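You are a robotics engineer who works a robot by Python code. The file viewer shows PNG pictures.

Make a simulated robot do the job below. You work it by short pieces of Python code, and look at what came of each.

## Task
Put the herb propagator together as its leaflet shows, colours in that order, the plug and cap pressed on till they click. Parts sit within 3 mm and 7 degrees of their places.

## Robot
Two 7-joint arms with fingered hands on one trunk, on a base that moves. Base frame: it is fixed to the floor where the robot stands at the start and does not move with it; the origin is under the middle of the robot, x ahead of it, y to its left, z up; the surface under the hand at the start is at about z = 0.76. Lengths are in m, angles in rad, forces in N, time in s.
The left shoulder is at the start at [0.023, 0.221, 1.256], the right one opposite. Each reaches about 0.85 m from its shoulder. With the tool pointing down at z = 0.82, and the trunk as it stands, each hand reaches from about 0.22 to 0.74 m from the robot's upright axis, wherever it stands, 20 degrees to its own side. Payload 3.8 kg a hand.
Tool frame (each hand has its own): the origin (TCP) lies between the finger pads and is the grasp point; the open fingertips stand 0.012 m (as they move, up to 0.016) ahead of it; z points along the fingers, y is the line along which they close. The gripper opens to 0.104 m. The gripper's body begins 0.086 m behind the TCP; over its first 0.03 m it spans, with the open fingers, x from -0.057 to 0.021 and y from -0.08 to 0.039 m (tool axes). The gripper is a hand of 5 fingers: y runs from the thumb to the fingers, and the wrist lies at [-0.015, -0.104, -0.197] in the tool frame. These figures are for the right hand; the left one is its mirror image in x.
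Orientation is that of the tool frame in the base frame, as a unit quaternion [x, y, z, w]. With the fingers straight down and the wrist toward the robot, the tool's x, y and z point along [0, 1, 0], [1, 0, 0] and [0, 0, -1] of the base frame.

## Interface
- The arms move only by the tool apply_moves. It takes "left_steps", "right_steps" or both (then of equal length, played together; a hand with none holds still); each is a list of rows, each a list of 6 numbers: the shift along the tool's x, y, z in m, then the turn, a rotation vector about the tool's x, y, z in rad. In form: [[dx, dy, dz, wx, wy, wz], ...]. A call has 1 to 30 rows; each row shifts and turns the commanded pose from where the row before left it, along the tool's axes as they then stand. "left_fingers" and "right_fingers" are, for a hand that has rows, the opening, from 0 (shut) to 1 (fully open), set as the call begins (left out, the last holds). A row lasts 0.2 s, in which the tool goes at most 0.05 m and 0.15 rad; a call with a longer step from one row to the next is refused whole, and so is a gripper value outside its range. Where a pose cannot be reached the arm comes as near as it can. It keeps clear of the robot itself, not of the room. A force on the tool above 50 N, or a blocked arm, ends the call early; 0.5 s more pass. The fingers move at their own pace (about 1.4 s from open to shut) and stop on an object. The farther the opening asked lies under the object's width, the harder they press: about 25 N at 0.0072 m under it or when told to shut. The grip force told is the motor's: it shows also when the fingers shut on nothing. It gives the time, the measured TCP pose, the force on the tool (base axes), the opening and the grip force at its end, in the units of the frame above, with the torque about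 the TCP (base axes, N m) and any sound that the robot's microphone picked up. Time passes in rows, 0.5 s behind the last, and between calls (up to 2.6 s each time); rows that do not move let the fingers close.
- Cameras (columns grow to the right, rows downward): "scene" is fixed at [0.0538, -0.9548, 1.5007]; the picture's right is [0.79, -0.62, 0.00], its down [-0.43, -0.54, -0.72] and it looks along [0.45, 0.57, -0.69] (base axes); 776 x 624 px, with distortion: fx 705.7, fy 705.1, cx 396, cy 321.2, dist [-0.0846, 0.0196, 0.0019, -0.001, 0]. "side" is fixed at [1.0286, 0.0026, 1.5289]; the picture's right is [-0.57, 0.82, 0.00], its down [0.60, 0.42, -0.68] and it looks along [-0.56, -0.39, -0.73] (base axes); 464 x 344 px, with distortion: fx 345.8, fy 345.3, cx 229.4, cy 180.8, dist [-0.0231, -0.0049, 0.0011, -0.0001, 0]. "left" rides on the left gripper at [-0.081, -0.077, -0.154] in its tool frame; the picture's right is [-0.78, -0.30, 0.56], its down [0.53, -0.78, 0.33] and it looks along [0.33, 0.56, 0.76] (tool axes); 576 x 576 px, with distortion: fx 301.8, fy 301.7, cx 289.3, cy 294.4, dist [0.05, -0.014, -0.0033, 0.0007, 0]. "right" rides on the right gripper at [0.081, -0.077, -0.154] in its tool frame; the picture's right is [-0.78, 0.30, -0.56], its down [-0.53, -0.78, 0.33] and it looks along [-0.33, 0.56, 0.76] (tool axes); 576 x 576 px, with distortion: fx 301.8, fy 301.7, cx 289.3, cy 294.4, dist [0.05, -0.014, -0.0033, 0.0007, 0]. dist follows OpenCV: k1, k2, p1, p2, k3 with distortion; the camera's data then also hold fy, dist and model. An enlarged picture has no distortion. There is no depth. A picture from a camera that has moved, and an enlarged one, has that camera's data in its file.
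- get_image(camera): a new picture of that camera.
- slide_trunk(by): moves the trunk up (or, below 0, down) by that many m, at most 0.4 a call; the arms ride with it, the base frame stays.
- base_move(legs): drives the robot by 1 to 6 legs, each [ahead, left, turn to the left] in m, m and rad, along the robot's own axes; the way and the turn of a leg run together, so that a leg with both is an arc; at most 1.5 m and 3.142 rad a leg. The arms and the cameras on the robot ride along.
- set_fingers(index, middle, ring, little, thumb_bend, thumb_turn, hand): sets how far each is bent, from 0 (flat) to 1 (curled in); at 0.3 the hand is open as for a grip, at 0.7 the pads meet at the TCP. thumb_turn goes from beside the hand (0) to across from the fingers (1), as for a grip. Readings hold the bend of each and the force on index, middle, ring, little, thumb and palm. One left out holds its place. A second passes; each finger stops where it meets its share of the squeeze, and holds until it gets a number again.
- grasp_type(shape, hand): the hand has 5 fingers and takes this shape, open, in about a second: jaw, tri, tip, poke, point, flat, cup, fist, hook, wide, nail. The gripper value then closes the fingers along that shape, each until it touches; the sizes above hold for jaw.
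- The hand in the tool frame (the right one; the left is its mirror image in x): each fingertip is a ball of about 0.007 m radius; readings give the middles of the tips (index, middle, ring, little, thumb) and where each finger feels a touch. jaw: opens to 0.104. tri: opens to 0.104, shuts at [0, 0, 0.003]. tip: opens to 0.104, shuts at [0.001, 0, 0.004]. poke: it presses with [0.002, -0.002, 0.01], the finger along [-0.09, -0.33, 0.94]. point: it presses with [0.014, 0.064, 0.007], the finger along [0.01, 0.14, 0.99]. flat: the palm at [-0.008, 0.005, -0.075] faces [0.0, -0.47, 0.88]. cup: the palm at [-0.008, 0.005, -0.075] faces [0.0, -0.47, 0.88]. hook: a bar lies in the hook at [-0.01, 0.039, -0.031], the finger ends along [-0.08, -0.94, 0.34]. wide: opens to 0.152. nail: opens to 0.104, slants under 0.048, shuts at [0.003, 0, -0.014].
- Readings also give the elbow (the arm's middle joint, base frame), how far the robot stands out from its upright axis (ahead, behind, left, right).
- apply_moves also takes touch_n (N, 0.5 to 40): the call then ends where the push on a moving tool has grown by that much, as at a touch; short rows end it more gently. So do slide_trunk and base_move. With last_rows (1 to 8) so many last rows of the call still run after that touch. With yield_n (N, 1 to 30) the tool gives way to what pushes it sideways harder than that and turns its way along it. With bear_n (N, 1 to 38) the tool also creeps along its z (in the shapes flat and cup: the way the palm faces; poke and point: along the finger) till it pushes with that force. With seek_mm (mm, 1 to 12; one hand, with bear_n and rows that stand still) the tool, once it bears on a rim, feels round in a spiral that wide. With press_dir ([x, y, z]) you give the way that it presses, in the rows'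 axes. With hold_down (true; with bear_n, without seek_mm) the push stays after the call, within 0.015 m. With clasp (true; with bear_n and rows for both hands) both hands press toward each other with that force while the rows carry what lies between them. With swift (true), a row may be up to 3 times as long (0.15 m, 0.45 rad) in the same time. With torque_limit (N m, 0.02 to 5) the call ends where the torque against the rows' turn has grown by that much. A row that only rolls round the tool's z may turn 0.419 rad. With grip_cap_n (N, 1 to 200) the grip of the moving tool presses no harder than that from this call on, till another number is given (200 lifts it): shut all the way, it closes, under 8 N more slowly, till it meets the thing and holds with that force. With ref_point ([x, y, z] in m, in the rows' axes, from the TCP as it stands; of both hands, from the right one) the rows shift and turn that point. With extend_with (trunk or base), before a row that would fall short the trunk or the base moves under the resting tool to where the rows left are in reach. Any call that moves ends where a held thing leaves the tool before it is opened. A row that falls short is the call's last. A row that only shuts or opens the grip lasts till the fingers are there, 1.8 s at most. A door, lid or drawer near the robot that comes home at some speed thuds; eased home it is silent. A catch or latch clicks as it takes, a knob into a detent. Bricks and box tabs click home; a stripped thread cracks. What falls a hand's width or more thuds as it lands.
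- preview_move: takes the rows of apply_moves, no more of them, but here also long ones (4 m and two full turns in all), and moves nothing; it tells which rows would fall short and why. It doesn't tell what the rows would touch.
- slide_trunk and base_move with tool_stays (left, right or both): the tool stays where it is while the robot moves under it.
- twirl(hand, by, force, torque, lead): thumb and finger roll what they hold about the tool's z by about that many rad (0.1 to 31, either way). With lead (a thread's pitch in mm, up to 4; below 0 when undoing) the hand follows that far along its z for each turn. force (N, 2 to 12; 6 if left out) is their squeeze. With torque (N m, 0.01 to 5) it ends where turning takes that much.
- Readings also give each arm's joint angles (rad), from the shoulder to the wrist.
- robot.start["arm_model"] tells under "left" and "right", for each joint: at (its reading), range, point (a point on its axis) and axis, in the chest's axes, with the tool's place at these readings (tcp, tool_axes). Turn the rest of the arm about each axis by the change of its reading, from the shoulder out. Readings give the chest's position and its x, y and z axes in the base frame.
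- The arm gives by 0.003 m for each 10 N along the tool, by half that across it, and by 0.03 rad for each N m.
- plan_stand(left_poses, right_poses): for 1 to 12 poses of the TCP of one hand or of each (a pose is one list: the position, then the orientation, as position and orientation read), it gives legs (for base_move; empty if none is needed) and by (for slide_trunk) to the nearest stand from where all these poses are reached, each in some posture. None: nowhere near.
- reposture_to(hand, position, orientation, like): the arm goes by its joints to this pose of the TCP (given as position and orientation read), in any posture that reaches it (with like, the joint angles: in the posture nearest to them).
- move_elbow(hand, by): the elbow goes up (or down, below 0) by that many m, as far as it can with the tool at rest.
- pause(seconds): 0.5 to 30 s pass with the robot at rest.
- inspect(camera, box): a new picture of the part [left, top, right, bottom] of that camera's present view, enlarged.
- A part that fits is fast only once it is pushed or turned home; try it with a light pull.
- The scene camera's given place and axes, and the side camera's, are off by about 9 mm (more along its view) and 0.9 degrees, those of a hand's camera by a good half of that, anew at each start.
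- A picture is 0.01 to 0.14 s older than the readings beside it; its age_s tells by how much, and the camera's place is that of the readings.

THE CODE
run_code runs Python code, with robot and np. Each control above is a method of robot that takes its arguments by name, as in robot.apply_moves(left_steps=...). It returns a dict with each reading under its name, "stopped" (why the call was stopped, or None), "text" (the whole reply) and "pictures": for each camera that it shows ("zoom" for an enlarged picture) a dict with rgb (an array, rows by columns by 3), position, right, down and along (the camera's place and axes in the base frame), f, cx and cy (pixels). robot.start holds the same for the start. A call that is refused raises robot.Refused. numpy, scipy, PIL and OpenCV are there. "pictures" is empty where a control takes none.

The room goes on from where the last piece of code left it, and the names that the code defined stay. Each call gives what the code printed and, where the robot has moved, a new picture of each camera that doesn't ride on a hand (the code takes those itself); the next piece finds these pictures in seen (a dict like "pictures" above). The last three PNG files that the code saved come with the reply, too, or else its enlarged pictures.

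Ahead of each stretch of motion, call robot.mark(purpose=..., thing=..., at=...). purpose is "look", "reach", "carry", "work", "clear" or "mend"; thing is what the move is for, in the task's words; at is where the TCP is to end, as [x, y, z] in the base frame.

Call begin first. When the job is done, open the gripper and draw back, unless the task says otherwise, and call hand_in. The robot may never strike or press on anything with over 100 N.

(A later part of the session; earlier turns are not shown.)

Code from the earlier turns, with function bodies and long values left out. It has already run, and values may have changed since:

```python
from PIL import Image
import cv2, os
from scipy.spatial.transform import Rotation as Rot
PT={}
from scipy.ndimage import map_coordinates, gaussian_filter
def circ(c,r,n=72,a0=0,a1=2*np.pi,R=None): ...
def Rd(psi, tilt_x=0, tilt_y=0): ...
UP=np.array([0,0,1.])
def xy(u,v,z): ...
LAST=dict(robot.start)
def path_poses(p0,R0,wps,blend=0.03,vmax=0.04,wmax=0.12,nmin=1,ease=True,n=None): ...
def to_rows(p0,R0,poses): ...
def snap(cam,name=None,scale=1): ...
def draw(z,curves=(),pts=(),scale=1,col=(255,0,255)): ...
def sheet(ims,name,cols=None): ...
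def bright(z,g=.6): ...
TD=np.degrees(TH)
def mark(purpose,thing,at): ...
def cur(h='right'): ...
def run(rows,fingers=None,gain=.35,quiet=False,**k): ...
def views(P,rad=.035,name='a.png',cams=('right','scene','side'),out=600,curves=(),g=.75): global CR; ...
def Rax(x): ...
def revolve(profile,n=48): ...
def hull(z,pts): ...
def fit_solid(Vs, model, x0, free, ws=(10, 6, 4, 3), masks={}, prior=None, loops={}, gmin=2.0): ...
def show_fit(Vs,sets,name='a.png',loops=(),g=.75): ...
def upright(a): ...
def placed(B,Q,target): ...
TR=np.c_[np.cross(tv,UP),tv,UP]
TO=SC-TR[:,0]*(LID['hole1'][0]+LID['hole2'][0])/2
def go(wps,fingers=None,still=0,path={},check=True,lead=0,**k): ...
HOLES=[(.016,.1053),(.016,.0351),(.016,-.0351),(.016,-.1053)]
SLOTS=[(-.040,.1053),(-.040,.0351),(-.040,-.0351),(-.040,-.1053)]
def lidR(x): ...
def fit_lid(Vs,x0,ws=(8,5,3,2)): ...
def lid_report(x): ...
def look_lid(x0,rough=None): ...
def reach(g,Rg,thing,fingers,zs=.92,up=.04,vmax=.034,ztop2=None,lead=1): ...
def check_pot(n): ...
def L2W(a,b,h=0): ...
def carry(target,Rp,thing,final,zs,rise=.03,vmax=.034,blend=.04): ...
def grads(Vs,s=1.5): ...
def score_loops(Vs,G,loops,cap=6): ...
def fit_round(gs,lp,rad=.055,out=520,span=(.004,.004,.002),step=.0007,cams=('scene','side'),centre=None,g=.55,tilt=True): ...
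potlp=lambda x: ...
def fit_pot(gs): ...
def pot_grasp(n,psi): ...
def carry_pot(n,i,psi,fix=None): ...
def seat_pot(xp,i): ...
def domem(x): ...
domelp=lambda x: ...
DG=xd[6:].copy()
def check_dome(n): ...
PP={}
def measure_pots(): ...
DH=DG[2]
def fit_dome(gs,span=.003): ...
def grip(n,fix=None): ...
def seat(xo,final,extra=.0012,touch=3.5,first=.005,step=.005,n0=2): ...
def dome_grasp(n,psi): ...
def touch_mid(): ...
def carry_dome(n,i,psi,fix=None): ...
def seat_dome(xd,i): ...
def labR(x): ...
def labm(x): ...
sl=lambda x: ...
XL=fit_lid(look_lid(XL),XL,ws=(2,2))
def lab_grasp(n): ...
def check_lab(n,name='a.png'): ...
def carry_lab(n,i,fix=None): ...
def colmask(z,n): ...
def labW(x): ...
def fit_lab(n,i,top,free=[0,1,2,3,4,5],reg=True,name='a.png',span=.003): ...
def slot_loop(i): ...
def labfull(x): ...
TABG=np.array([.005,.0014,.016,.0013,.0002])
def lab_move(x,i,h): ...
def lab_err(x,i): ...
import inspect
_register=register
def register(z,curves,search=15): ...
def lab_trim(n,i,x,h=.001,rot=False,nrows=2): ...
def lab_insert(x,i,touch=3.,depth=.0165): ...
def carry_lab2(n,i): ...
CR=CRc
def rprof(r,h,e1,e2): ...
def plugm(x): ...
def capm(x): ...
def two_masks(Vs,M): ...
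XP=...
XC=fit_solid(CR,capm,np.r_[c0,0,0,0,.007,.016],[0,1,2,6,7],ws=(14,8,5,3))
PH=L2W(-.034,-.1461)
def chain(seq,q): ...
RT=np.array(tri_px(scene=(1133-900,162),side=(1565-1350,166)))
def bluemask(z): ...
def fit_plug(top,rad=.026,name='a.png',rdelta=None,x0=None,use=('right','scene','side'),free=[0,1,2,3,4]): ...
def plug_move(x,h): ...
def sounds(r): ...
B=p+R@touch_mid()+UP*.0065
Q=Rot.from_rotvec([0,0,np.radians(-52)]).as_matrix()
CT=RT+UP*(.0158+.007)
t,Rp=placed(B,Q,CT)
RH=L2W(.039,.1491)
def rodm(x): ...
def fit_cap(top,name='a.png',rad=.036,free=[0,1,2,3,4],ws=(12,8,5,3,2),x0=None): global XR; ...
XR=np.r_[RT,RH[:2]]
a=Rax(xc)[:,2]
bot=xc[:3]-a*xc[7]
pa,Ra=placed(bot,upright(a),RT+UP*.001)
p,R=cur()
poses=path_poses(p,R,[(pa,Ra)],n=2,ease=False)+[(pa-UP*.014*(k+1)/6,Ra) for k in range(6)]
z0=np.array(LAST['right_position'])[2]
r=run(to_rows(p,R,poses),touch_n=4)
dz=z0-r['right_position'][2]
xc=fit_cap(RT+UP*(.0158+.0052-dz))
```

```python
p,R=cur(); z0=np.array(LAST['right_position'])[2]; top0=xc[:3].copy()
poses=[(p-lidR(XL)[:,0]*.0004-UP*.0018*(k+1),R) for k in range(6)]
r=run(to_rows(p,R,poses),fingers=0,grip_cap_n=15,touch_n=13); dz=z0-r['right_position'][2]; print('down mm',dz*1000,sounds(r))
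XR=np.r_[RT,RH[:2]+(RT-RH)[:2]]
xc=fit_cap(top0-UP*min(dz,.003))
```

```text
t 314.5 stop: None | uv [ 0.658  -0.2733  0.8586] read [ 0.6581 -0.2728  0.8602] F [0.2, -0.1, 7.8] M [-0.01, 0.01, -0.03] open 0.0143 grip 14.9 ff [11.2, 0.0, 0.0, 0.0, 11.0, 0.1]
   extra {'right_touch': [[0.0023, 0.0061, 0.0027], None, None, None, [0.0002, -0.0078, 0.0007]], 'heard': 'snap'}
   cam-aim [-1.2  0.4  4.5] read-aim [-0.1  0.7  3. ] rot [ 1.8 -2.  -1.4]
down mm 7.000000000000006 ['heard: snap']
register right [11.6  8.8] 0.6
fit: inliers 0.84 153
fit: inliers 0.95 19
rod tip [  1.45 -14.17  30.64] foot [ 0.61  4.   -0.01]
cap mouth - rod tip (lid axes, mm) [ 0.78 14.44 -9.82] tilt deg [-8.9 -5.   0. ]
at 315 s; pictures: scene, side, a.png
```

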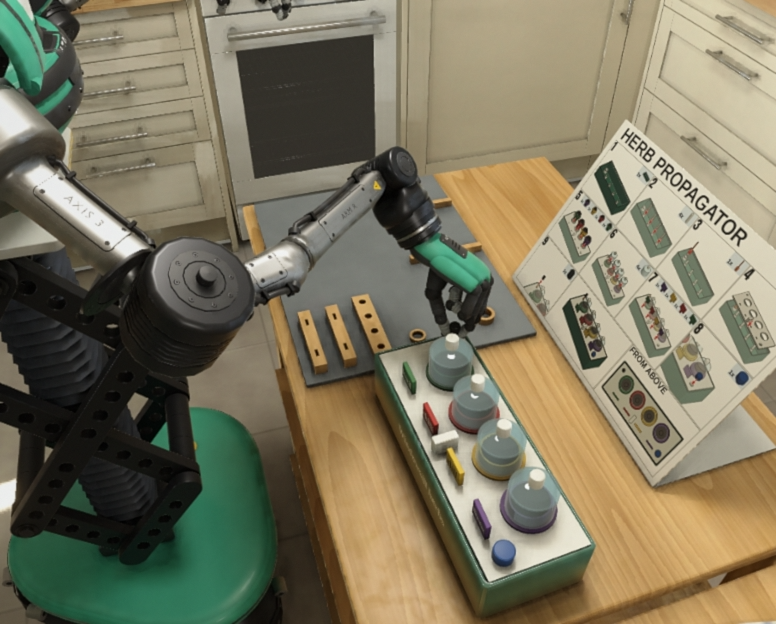

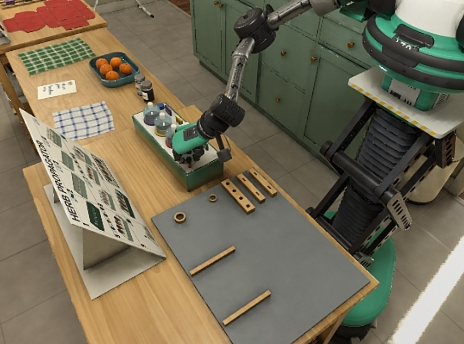

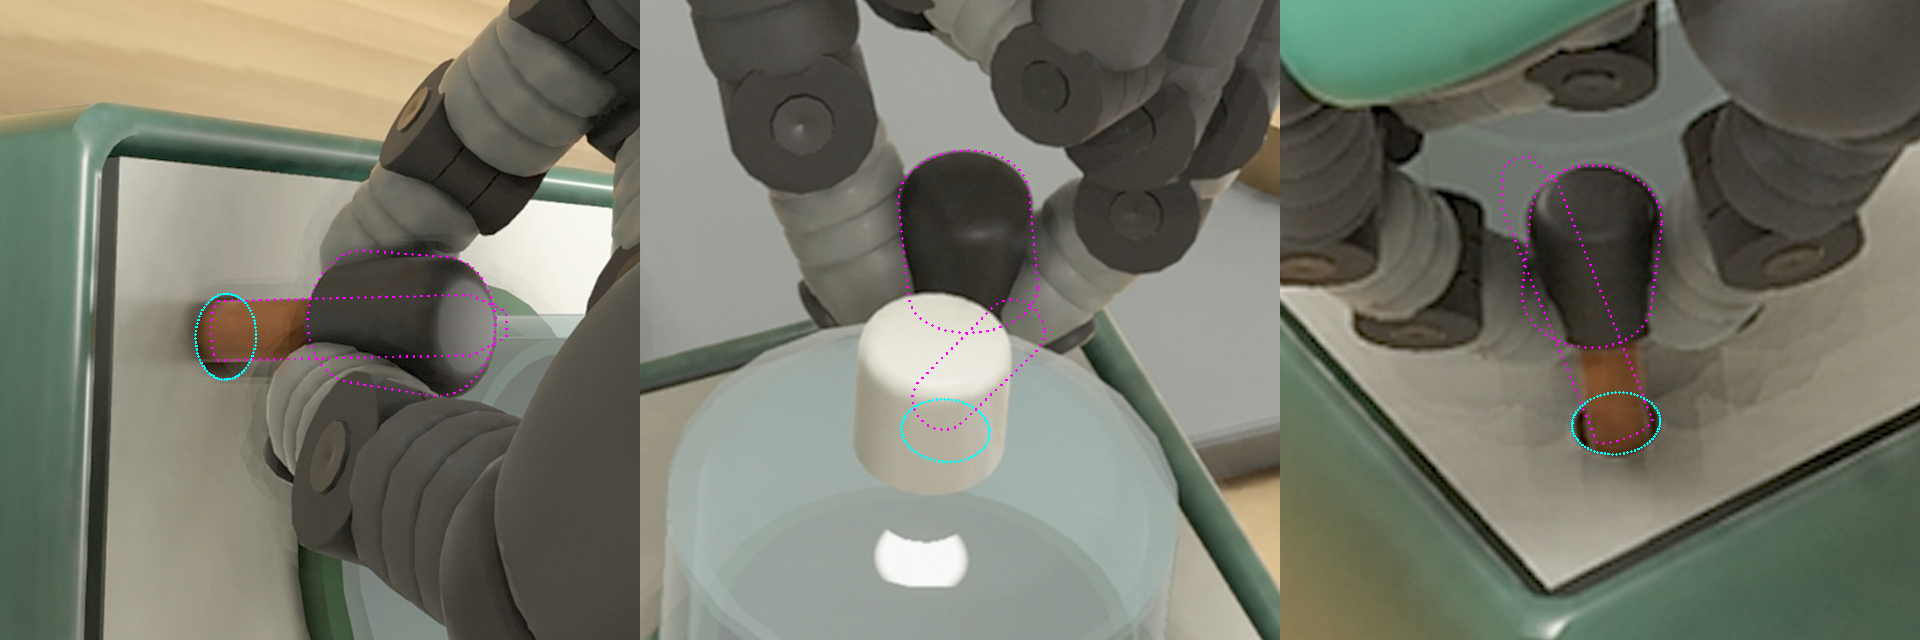

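```python
p,R=cur(); fin=xy(.53,-.13,.975); Rf=Rd(TD-8,0,-6)
mark('clear','black cap',fin)
p1=p+UP*.0025
rows=to_rows(p,R,[(p+UP*.0015,R),(p1,R)]+path_poses(p1,R,[(np.r_[p[:2],.94],R),(fin,Rf)],blend=.035,vmax=.032))
print(len(rows),robot.preview_move(right_steps=rows)['text'][:120])
r=run(rows,fingers=1.0); print(sounds(r))
C0=L2W(0,0,.015)
views(C0,.19,name=None,cams=('scene','side'),out=900); sheet([draw(bright(z,.8),[]) for z in CR.values()],'a.png')
snap('right','b.png',1.5)
```

```text
13 every row is in reach
right fingertips at the last pose, as now bent (base frame): [[0.458, -0.31, 0.971], [0.448, -0.30
t 317.6 stop: None | uv [ 0.5302 -0.1297  0.9747] read [ 0.5313 -0.1285  0.9733] F [-0.1, 0.7, -0.5] M [0.01, -0.03, 0.01] open 0.0995 grip 0.0 ff [0.1, 0.0, 0.0, 0.0, 0.0, 0.0]
   cam-aim [-0.3  0.2 -0.3] read-aim [ 1.3  1.5 -1.7] rot [4.6 8.4 3.7]
[]
at 318 s; pictures: scene, side, a.png, b.png
```

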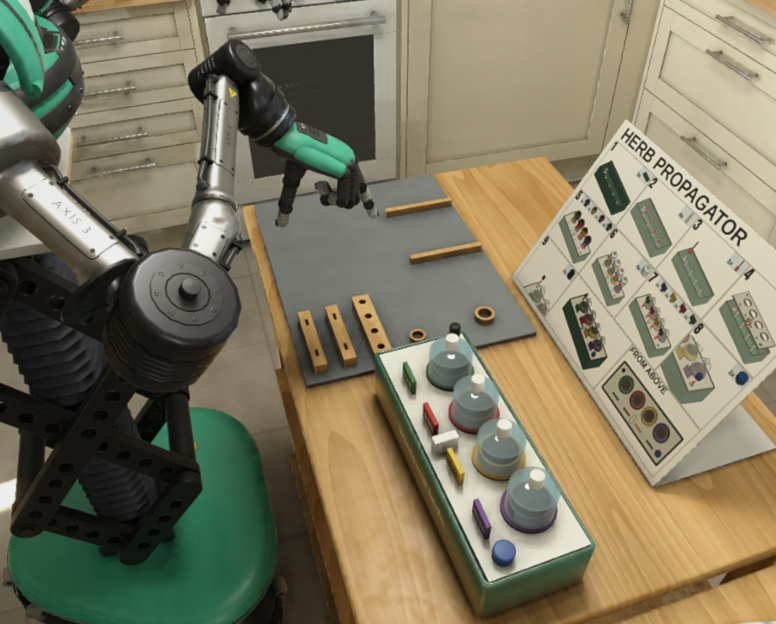

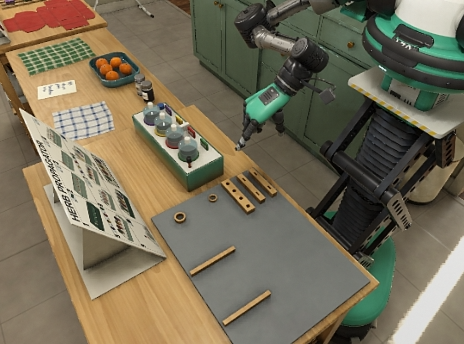

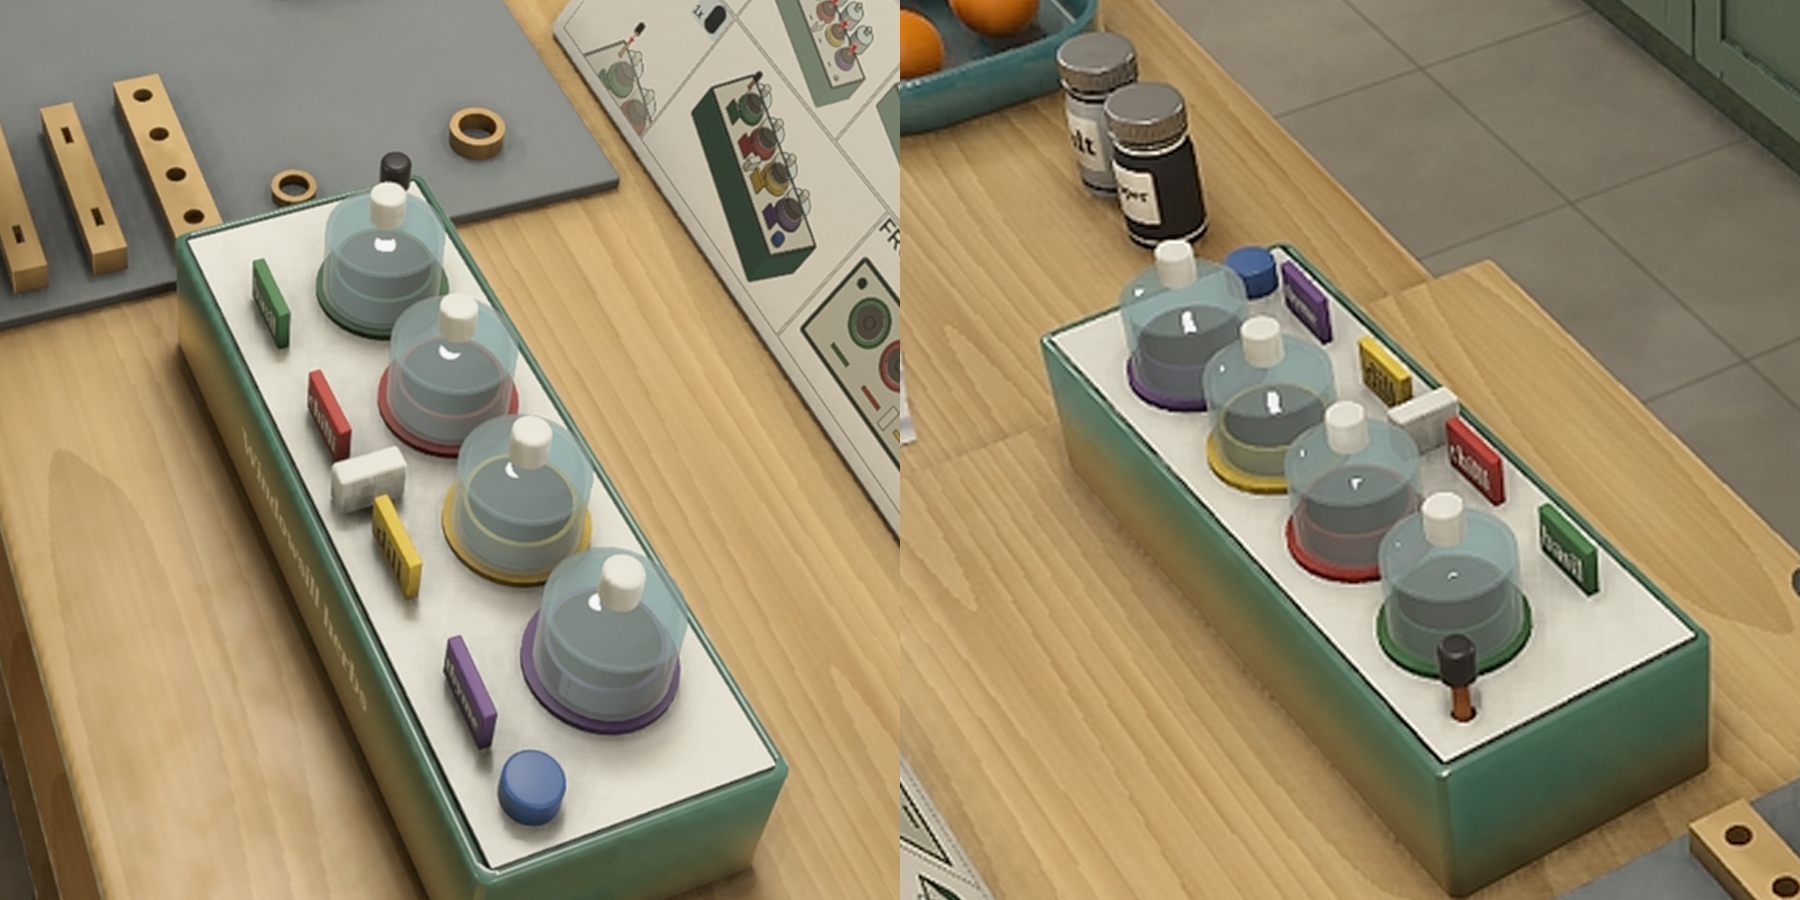

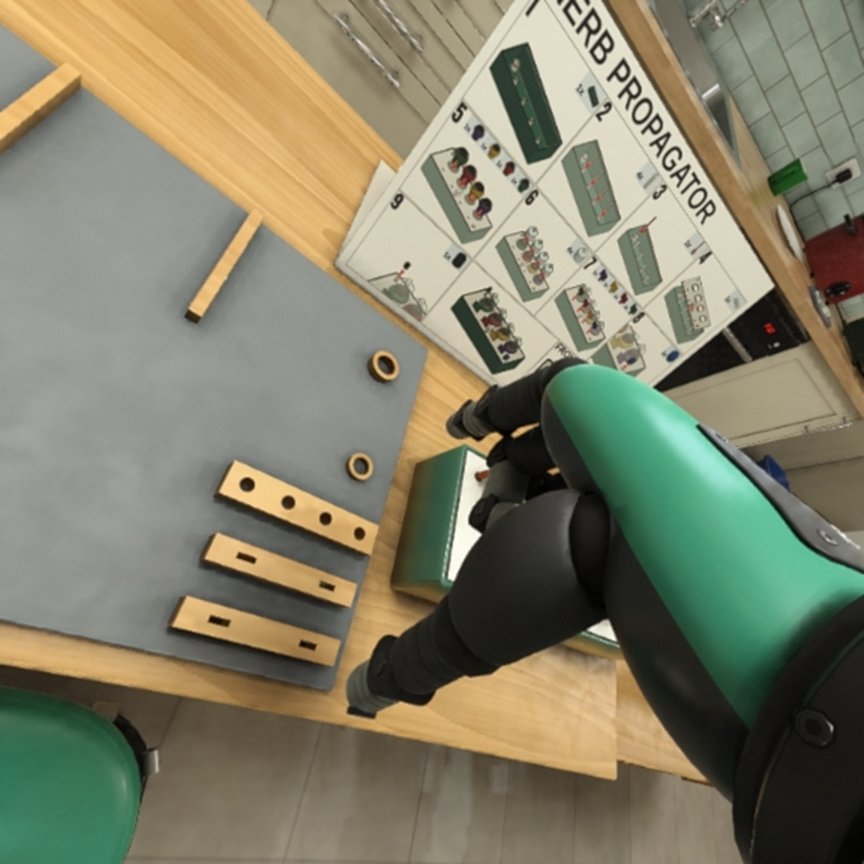

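```python
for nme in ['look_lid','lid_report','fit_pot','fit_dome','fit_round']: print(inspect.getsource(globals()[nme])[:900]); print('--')
ims=[]
for c in('scene','side'):
    a=robot.start['pictures'][c]['rgb']; b=robot.get_image(camera=c)['pictures'][c]['rgb']
    im=np.hstack([a,b]).astype(np.uint8); Image.fromarray(im).resize((1600,int(im.shape[0]*1600/im.shape[1])),Image.LANCZOS).save(c+'_cmp.png')
```

```text
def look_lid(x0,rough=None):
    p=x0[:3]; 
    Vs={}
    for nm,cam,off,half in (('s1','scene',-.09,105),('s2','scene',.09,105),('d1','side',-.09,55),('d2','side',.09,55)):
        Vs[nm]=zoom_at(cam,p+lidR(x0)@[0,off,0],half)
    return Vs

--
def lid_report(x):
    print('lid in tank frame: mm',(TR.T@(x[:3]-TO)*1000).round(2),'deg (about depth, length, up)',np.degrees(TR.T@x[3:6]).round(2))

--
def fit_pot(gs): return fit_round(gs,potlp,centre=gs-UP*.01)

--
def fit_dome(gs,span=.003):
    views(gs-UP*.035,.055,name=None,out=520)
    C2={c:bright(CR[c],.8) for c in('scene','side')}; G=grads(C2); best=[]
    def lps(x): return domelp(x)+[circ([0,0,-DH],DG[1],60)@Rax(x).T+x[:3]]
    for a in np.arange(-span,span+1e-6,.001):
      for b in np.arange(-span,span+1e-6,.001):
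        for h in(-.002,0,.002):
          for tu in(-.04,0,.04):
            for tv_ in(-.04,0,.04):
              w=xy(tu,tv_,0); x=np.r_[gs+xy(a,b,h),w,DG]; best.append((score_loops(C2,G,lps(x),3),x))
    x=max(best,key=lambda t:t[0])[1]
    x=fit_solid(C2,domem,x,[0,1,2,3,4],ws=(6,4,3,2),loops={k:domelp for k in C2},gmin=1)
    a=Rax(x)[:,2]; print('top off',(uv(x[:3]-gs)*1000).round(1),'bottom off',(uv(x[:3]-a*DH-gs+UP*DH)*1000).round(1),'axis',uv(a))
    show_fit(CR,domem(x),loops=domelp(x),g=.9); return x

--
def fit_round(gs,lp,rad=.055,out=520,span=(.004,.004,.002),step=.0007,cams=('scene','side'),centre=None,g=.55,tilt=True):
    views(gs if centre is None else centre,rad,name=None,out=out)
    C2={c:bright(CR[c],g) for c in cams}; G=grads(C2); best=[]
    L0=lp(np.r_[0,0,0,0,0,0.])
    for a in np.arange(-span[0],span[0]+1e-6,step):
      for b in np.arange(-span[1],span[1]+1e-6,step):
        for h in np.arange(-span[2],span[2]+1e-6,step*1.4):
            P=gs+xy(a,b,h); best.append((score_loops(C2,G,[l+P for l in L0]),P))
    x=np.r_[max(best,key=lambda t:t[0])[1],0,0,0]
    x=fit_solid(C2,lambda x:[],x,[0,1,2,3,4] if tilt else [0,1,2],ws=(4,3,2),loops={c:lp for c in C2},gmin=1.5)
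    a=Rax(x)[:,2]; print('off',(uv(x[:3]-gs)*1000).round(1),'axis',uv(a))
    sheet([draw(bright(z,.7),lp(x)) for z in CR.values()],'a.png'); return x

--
at 318 s; pictures: scene_cmp.png, side_cmp.png
```

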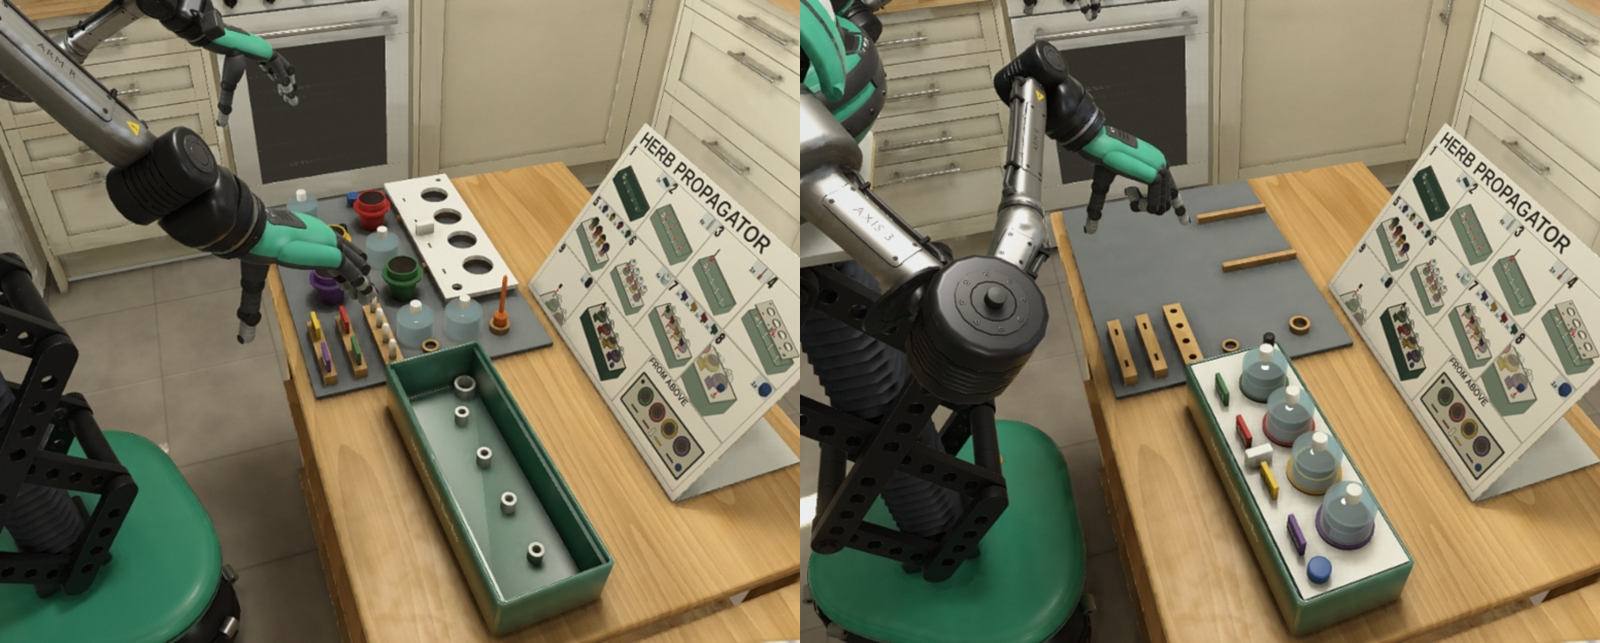

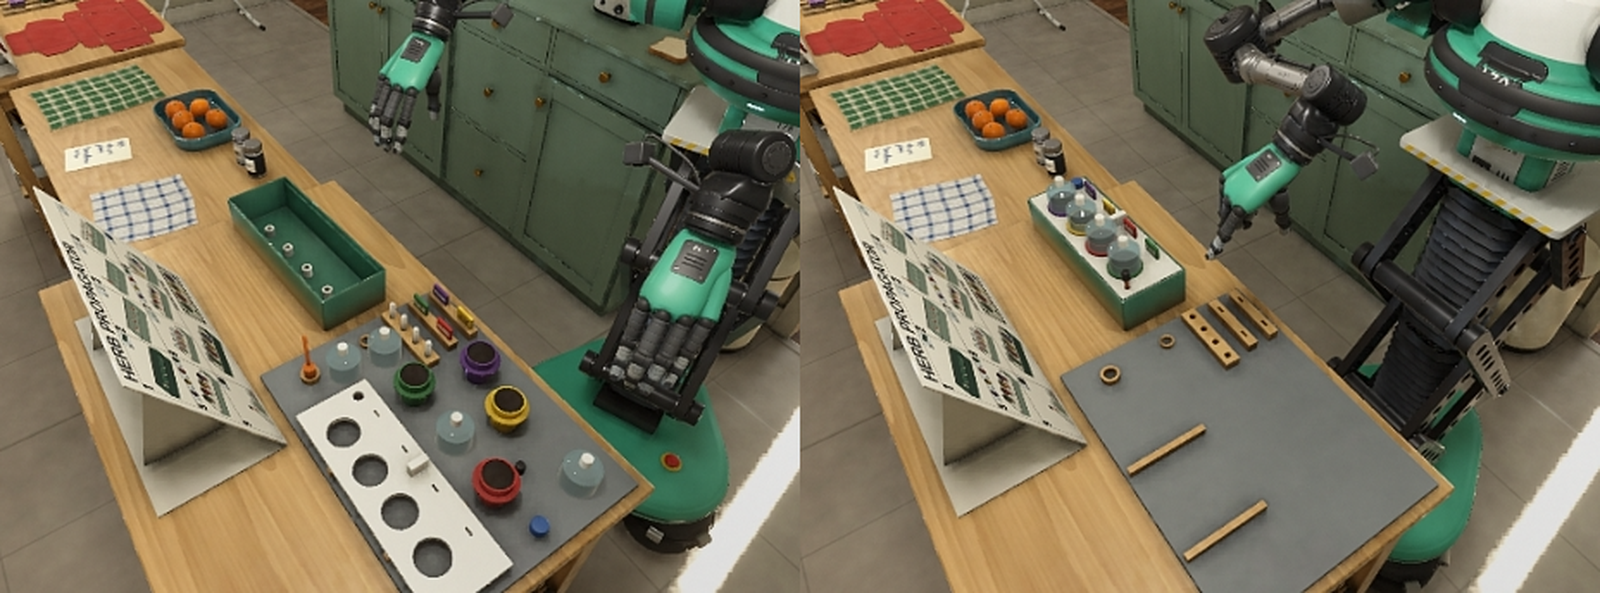

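```python
XL2=fit_lid(look_lid(XL),XL); lid_report(XL); lid_report(XL2)
Lr=lidR(XL); ims=[]
for i,n in enumerate(['green','red','yellow','purple']):
    top=L2W(*SLOTS[i],.024); views(top-UP*.012,.03,name=None,cams=('scene','side'),out=400)
    x=fit_solid({c:bright(z,.7) for c,z in CR.items()},lambda y:labfull(y)[:1],np.r_[top,0,0,0,TABG],[0,1,2,3,4,5],ws=(7,5,3,2))
    print(n,'label centre off mm',(Lr.T@(x[:3]-labW(x)[:,2]*.012-top+Lr[:,2]*.012)*1000).round(1),'deg',np.degrees(Lr.T@x[3:6]).round(1))
    show_fit(CR,labfull(x)[:1],name='t.png'); ims.append(np.array(Image.open('t.png').convert('RGB')))
top=PH+UP*.014; views(top-UP*.007,.03,name=None,cams=('scene','side'),out=400)
x=fit_solid({c:bright(z,.7) for c,z in CR.items()},lambda y:plugm(y)[:1],np.r_[top,XP[3:]],[0,1,2,3,4],ws=(7,5,3,2))
print('plug top off',(Lr.T@(x[:3]-top)*1000).round(1),np.degrees(Lr.T@x[3:6]).round(1)); show_fit(CR,plugm(x)[:1],name='t.png'); ims.append(np.array(Image.open('t.png').convert('RGB')))
top=RT+UP*.005; views(top-UP*.014,.03,name=None,cams=('scene','side'),out=400)
x=fit_solid({c:bright(z,.7) for c,z in CR.items()},capm,np.r_[top,XC[3:]],[0,1,2,3,4],ws=(10,7,5,3,2))
print('cap top - rod hole',(Lr.T@(x[:3]-RH)*1000).round(1),np.degrees(Lr.T@x[3:6]).round(1)); show_fit(CR,capm(x),name='t.png',loops=[circ(RH,.005)]); ims.append(np.array(Image.open('t.png').convert('RGB')))
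Image.fromarray(np.vstack([np.hstack(ims[k:k+2]) for k in(0,2,4)])).save('a.png')
import os; os.remove('t.png')
```

```text
fit: inliers 0.91 630
lid in tank frame: mm [  0.36  -0.24 836.12] deg (about depth, length, up) [ 0.1  -0.14  0.18]
lid in tank frame: mm [  0.34  -0.5  836.02] deg (about depth, length, up) [ 0.14 -0.17  0.23]
fit: inliers 0.99 231
green label centre off mm [-0.4 -0.2 -0.1] deg [-0.   0.2 -1.1]
fit: inliers 0.98 232
red label centre off mm [-0.5 -0.1  0.1] deg [-0.   0.1  0. ]
fit: inliers 0.94 228
yellow label centre off mm [ 0.3 -0.6  0.1] deg [-0.4  0.4  0.1]
fit: inliers 0.94 245
purple label centre off mm [-0.1 -0.4  0.4] deg [-0.1  0.  -2.2]
fit: inliers 0.87 193
plug top off [ 0.4 -1.1  0.3] [ 1.8  1.1 -0. ]
fit: inliers 0.87 122
cap top - rod hole [ 0.5  0.2 36.2] [-1.1 -0.9  0. ]
at 318 s; pictures: a.png
```

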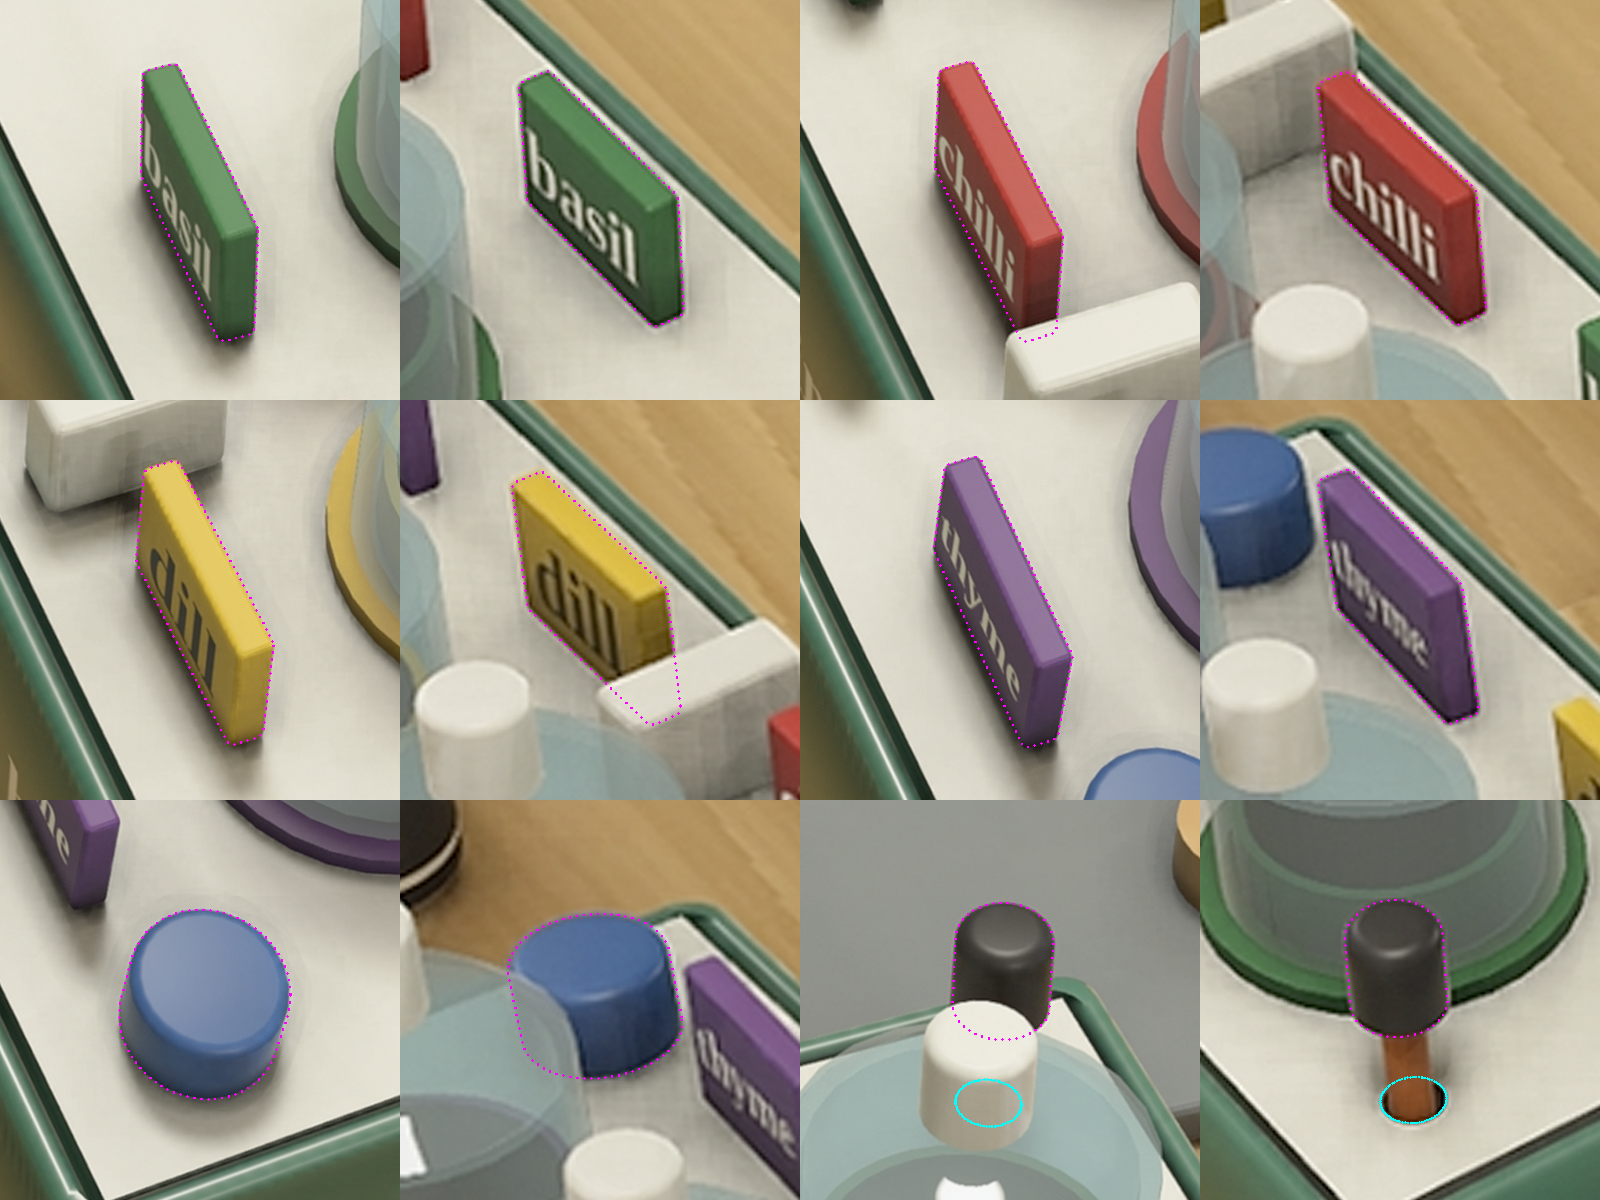

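```python
ims=[]
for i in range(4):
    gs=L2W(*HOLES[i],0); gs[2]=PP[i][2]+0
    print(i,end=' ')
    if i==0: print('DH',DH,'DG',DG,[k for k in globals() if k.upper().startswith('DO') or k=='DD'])
for i in range(4):
    g0=L2W(*HOLES[i],.0642); print('dome',i,end=': '); x=fit_dome(g0,span=.002); print('    top',(Lr.T@(x[:3]-L2W(*HOLES[i]))*1000).round(1))
    ims.append(np.array(Image.open('a.png').convert('RGB')))
im=Image.fromarray(np.vstack([np.hstack(ims[k:k+2]) for k in(0,2)])); im.resize((1800,900),Image.LANCZOS).save('a.png')
```

```text
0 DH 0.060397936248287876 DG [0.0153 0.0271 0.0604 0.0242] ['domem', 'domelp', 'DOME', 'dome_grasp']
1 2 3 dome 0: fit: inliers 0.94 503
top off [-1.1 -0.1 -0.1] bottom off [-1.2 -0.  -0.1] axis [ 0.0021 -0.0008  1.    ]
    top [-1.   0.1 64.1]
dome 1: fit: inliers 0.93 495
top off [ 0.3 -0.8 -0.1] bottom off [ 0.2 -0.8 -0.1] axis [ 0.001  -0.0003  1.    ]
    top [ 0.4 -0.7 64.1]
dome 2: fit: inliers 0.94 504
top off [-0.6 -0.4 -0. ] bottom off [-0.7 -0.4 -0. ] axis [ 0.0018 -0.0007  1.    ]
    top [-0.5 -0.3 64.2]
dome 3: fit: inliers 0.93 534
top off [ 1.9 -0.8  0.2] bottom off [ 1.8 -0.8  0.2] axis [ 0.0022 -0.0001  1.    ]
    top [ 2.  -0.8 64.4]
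at 318 s; pictures: a.png
```

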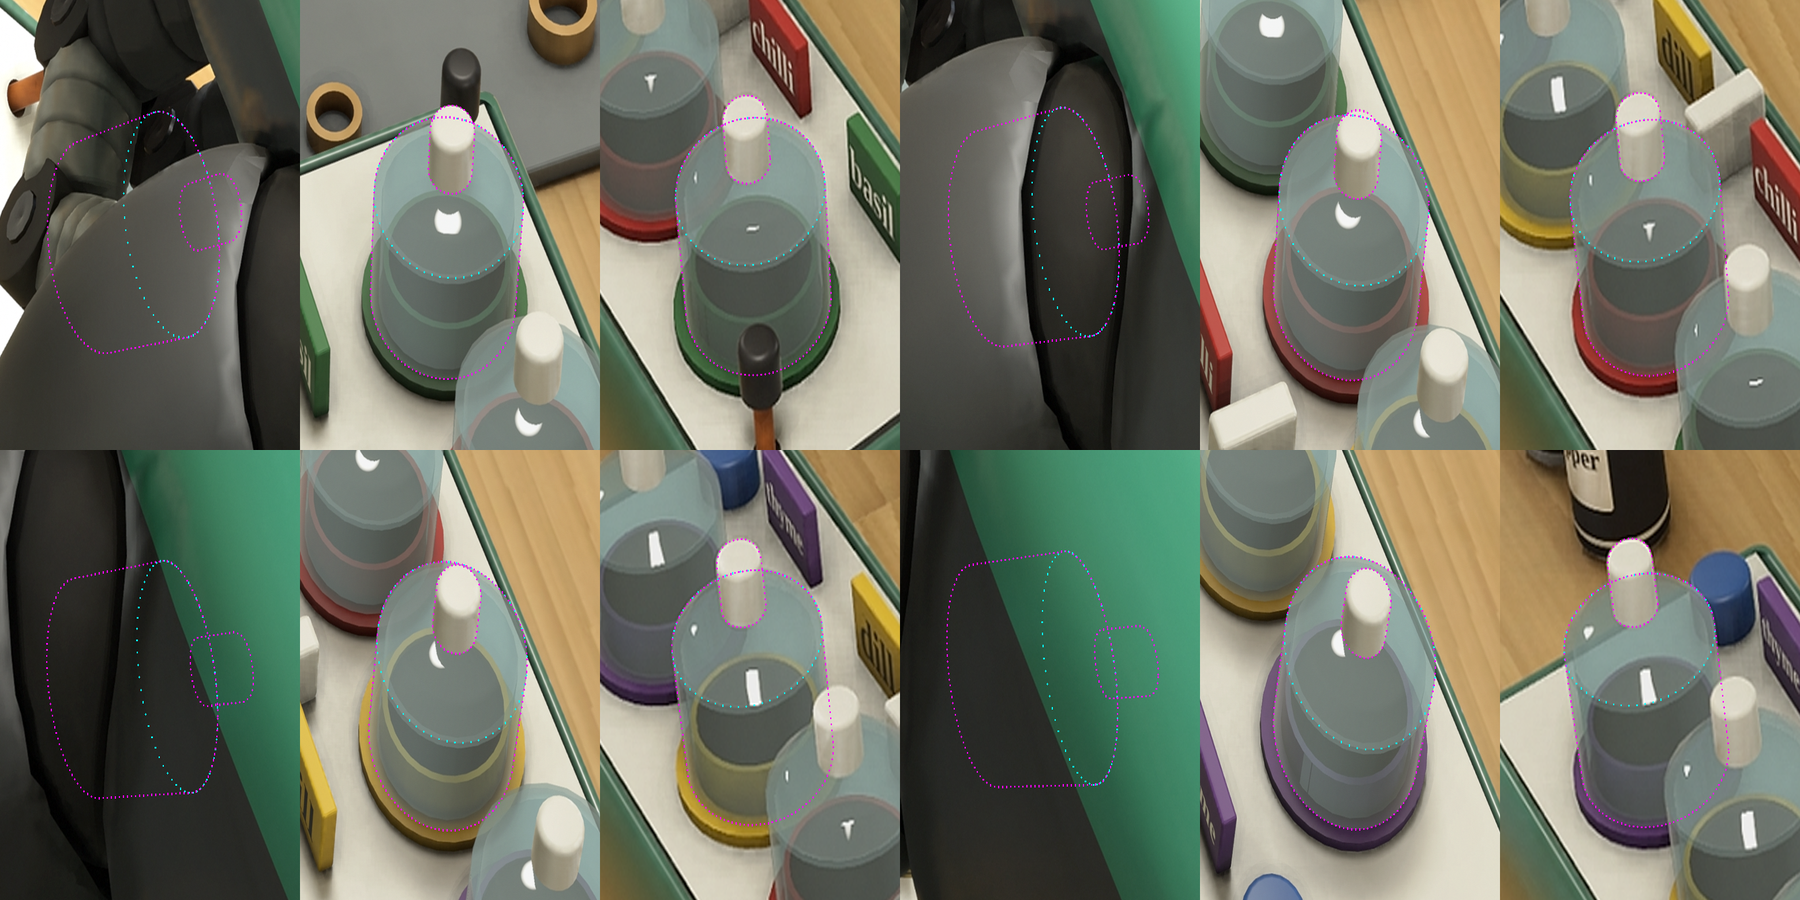

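```python
print('TO',TO)
for i in range(4):
    S=PT['S%d'%(i+1)]; print(i,'socket in tank frame',(TR.T@(S-TO)*1000).round(1),'lid hole',(TR.T@(XL2[:3]+lidR(XL2)@np.r_[HOLES[i],0]-TO)*1000).round(1),'pot',(TR.T@(PP[i][:3]-TO)*1000).round(1))
res=[]
for k in range(3):
    x=fit_dome(L2W(*HOLES[3],.0642)+xy(.001*k,0,0),span=.001); res.append(TR.T@(x[:3]-Rax(x)[:,2]*DH-TO)*1000)
print(np.round(res,1))
xq=fit_pot(PP[3][:3]); print('pot',(TR.T@(xq[:3]-TO)*1000).round(1))
```

```text
TO [ 0.4362 -0.6154  0.    ]
0 socket in tank frame [ 16.1 105.1 784.1] lid hole [ 15.9 104.9 836.3] pot [ 15.3 105.1 854.1]
1 socket in tank frame [ 16.   35.  784.1] lid hole [ 16.2  34.7 836.2] pot [ 16.4  35.8 854. ]
2 socket in tank frame [ 16.1 -35.  784.1] lid hole [ 16.5 -35.5 836. ] pot [ 16.5 -35.4 854.1]
3 socket in tank frame [  16.1 -105.1  784. ] lid hole [  16.8 -105.7  835.8] pot [  17.6 -106.2  854. ]
fit: inliers 0.94 530
top off [ 1.9 -0.8  0.2] bottom off [ 1.8 -0.8  0.2] axis [ 0.0022 -0.0001  1.    ]
fit: inliers 0.95 534
top off [ 0.9 -0.7  0.1] bottom off [ 0.8 -0.7  0.1] axis [ 0.0026 -0.      1.    ]
fit: inliers 0.93 536
top off [-0.1 -0.8  0.2] bottom off [-0.2 -0.8  0.2] axis [ 0.0024 -0.0003  1.    ]
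[[  18.4 -106.4  840. ]
 [  18.4 -106.3  839.8]
 [  18.4 -106.3  840. ]]
fit: inliers 0.92 227
off [ 0.2  0.3 -0. ] axis [-0.0013  0.0006  1.    ]
pot [  17.8 -105.9  854. ]
at 318 s; pictures: a.png
```

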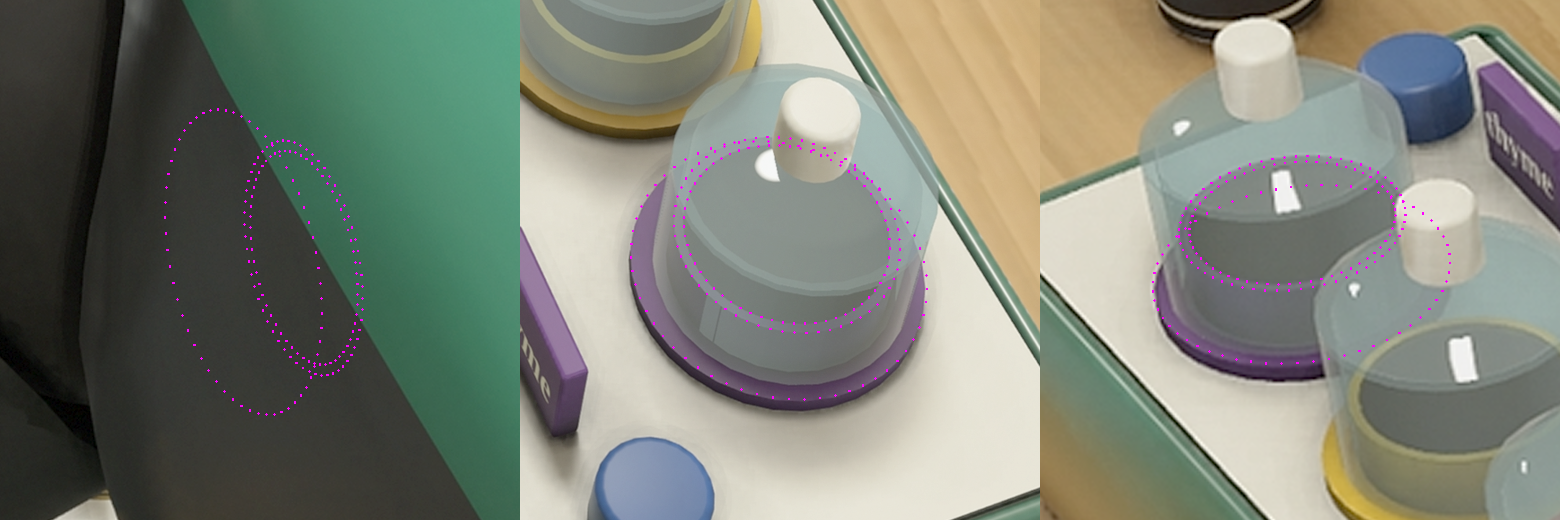

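Request:
hand_in()

```text
Handed in.
```

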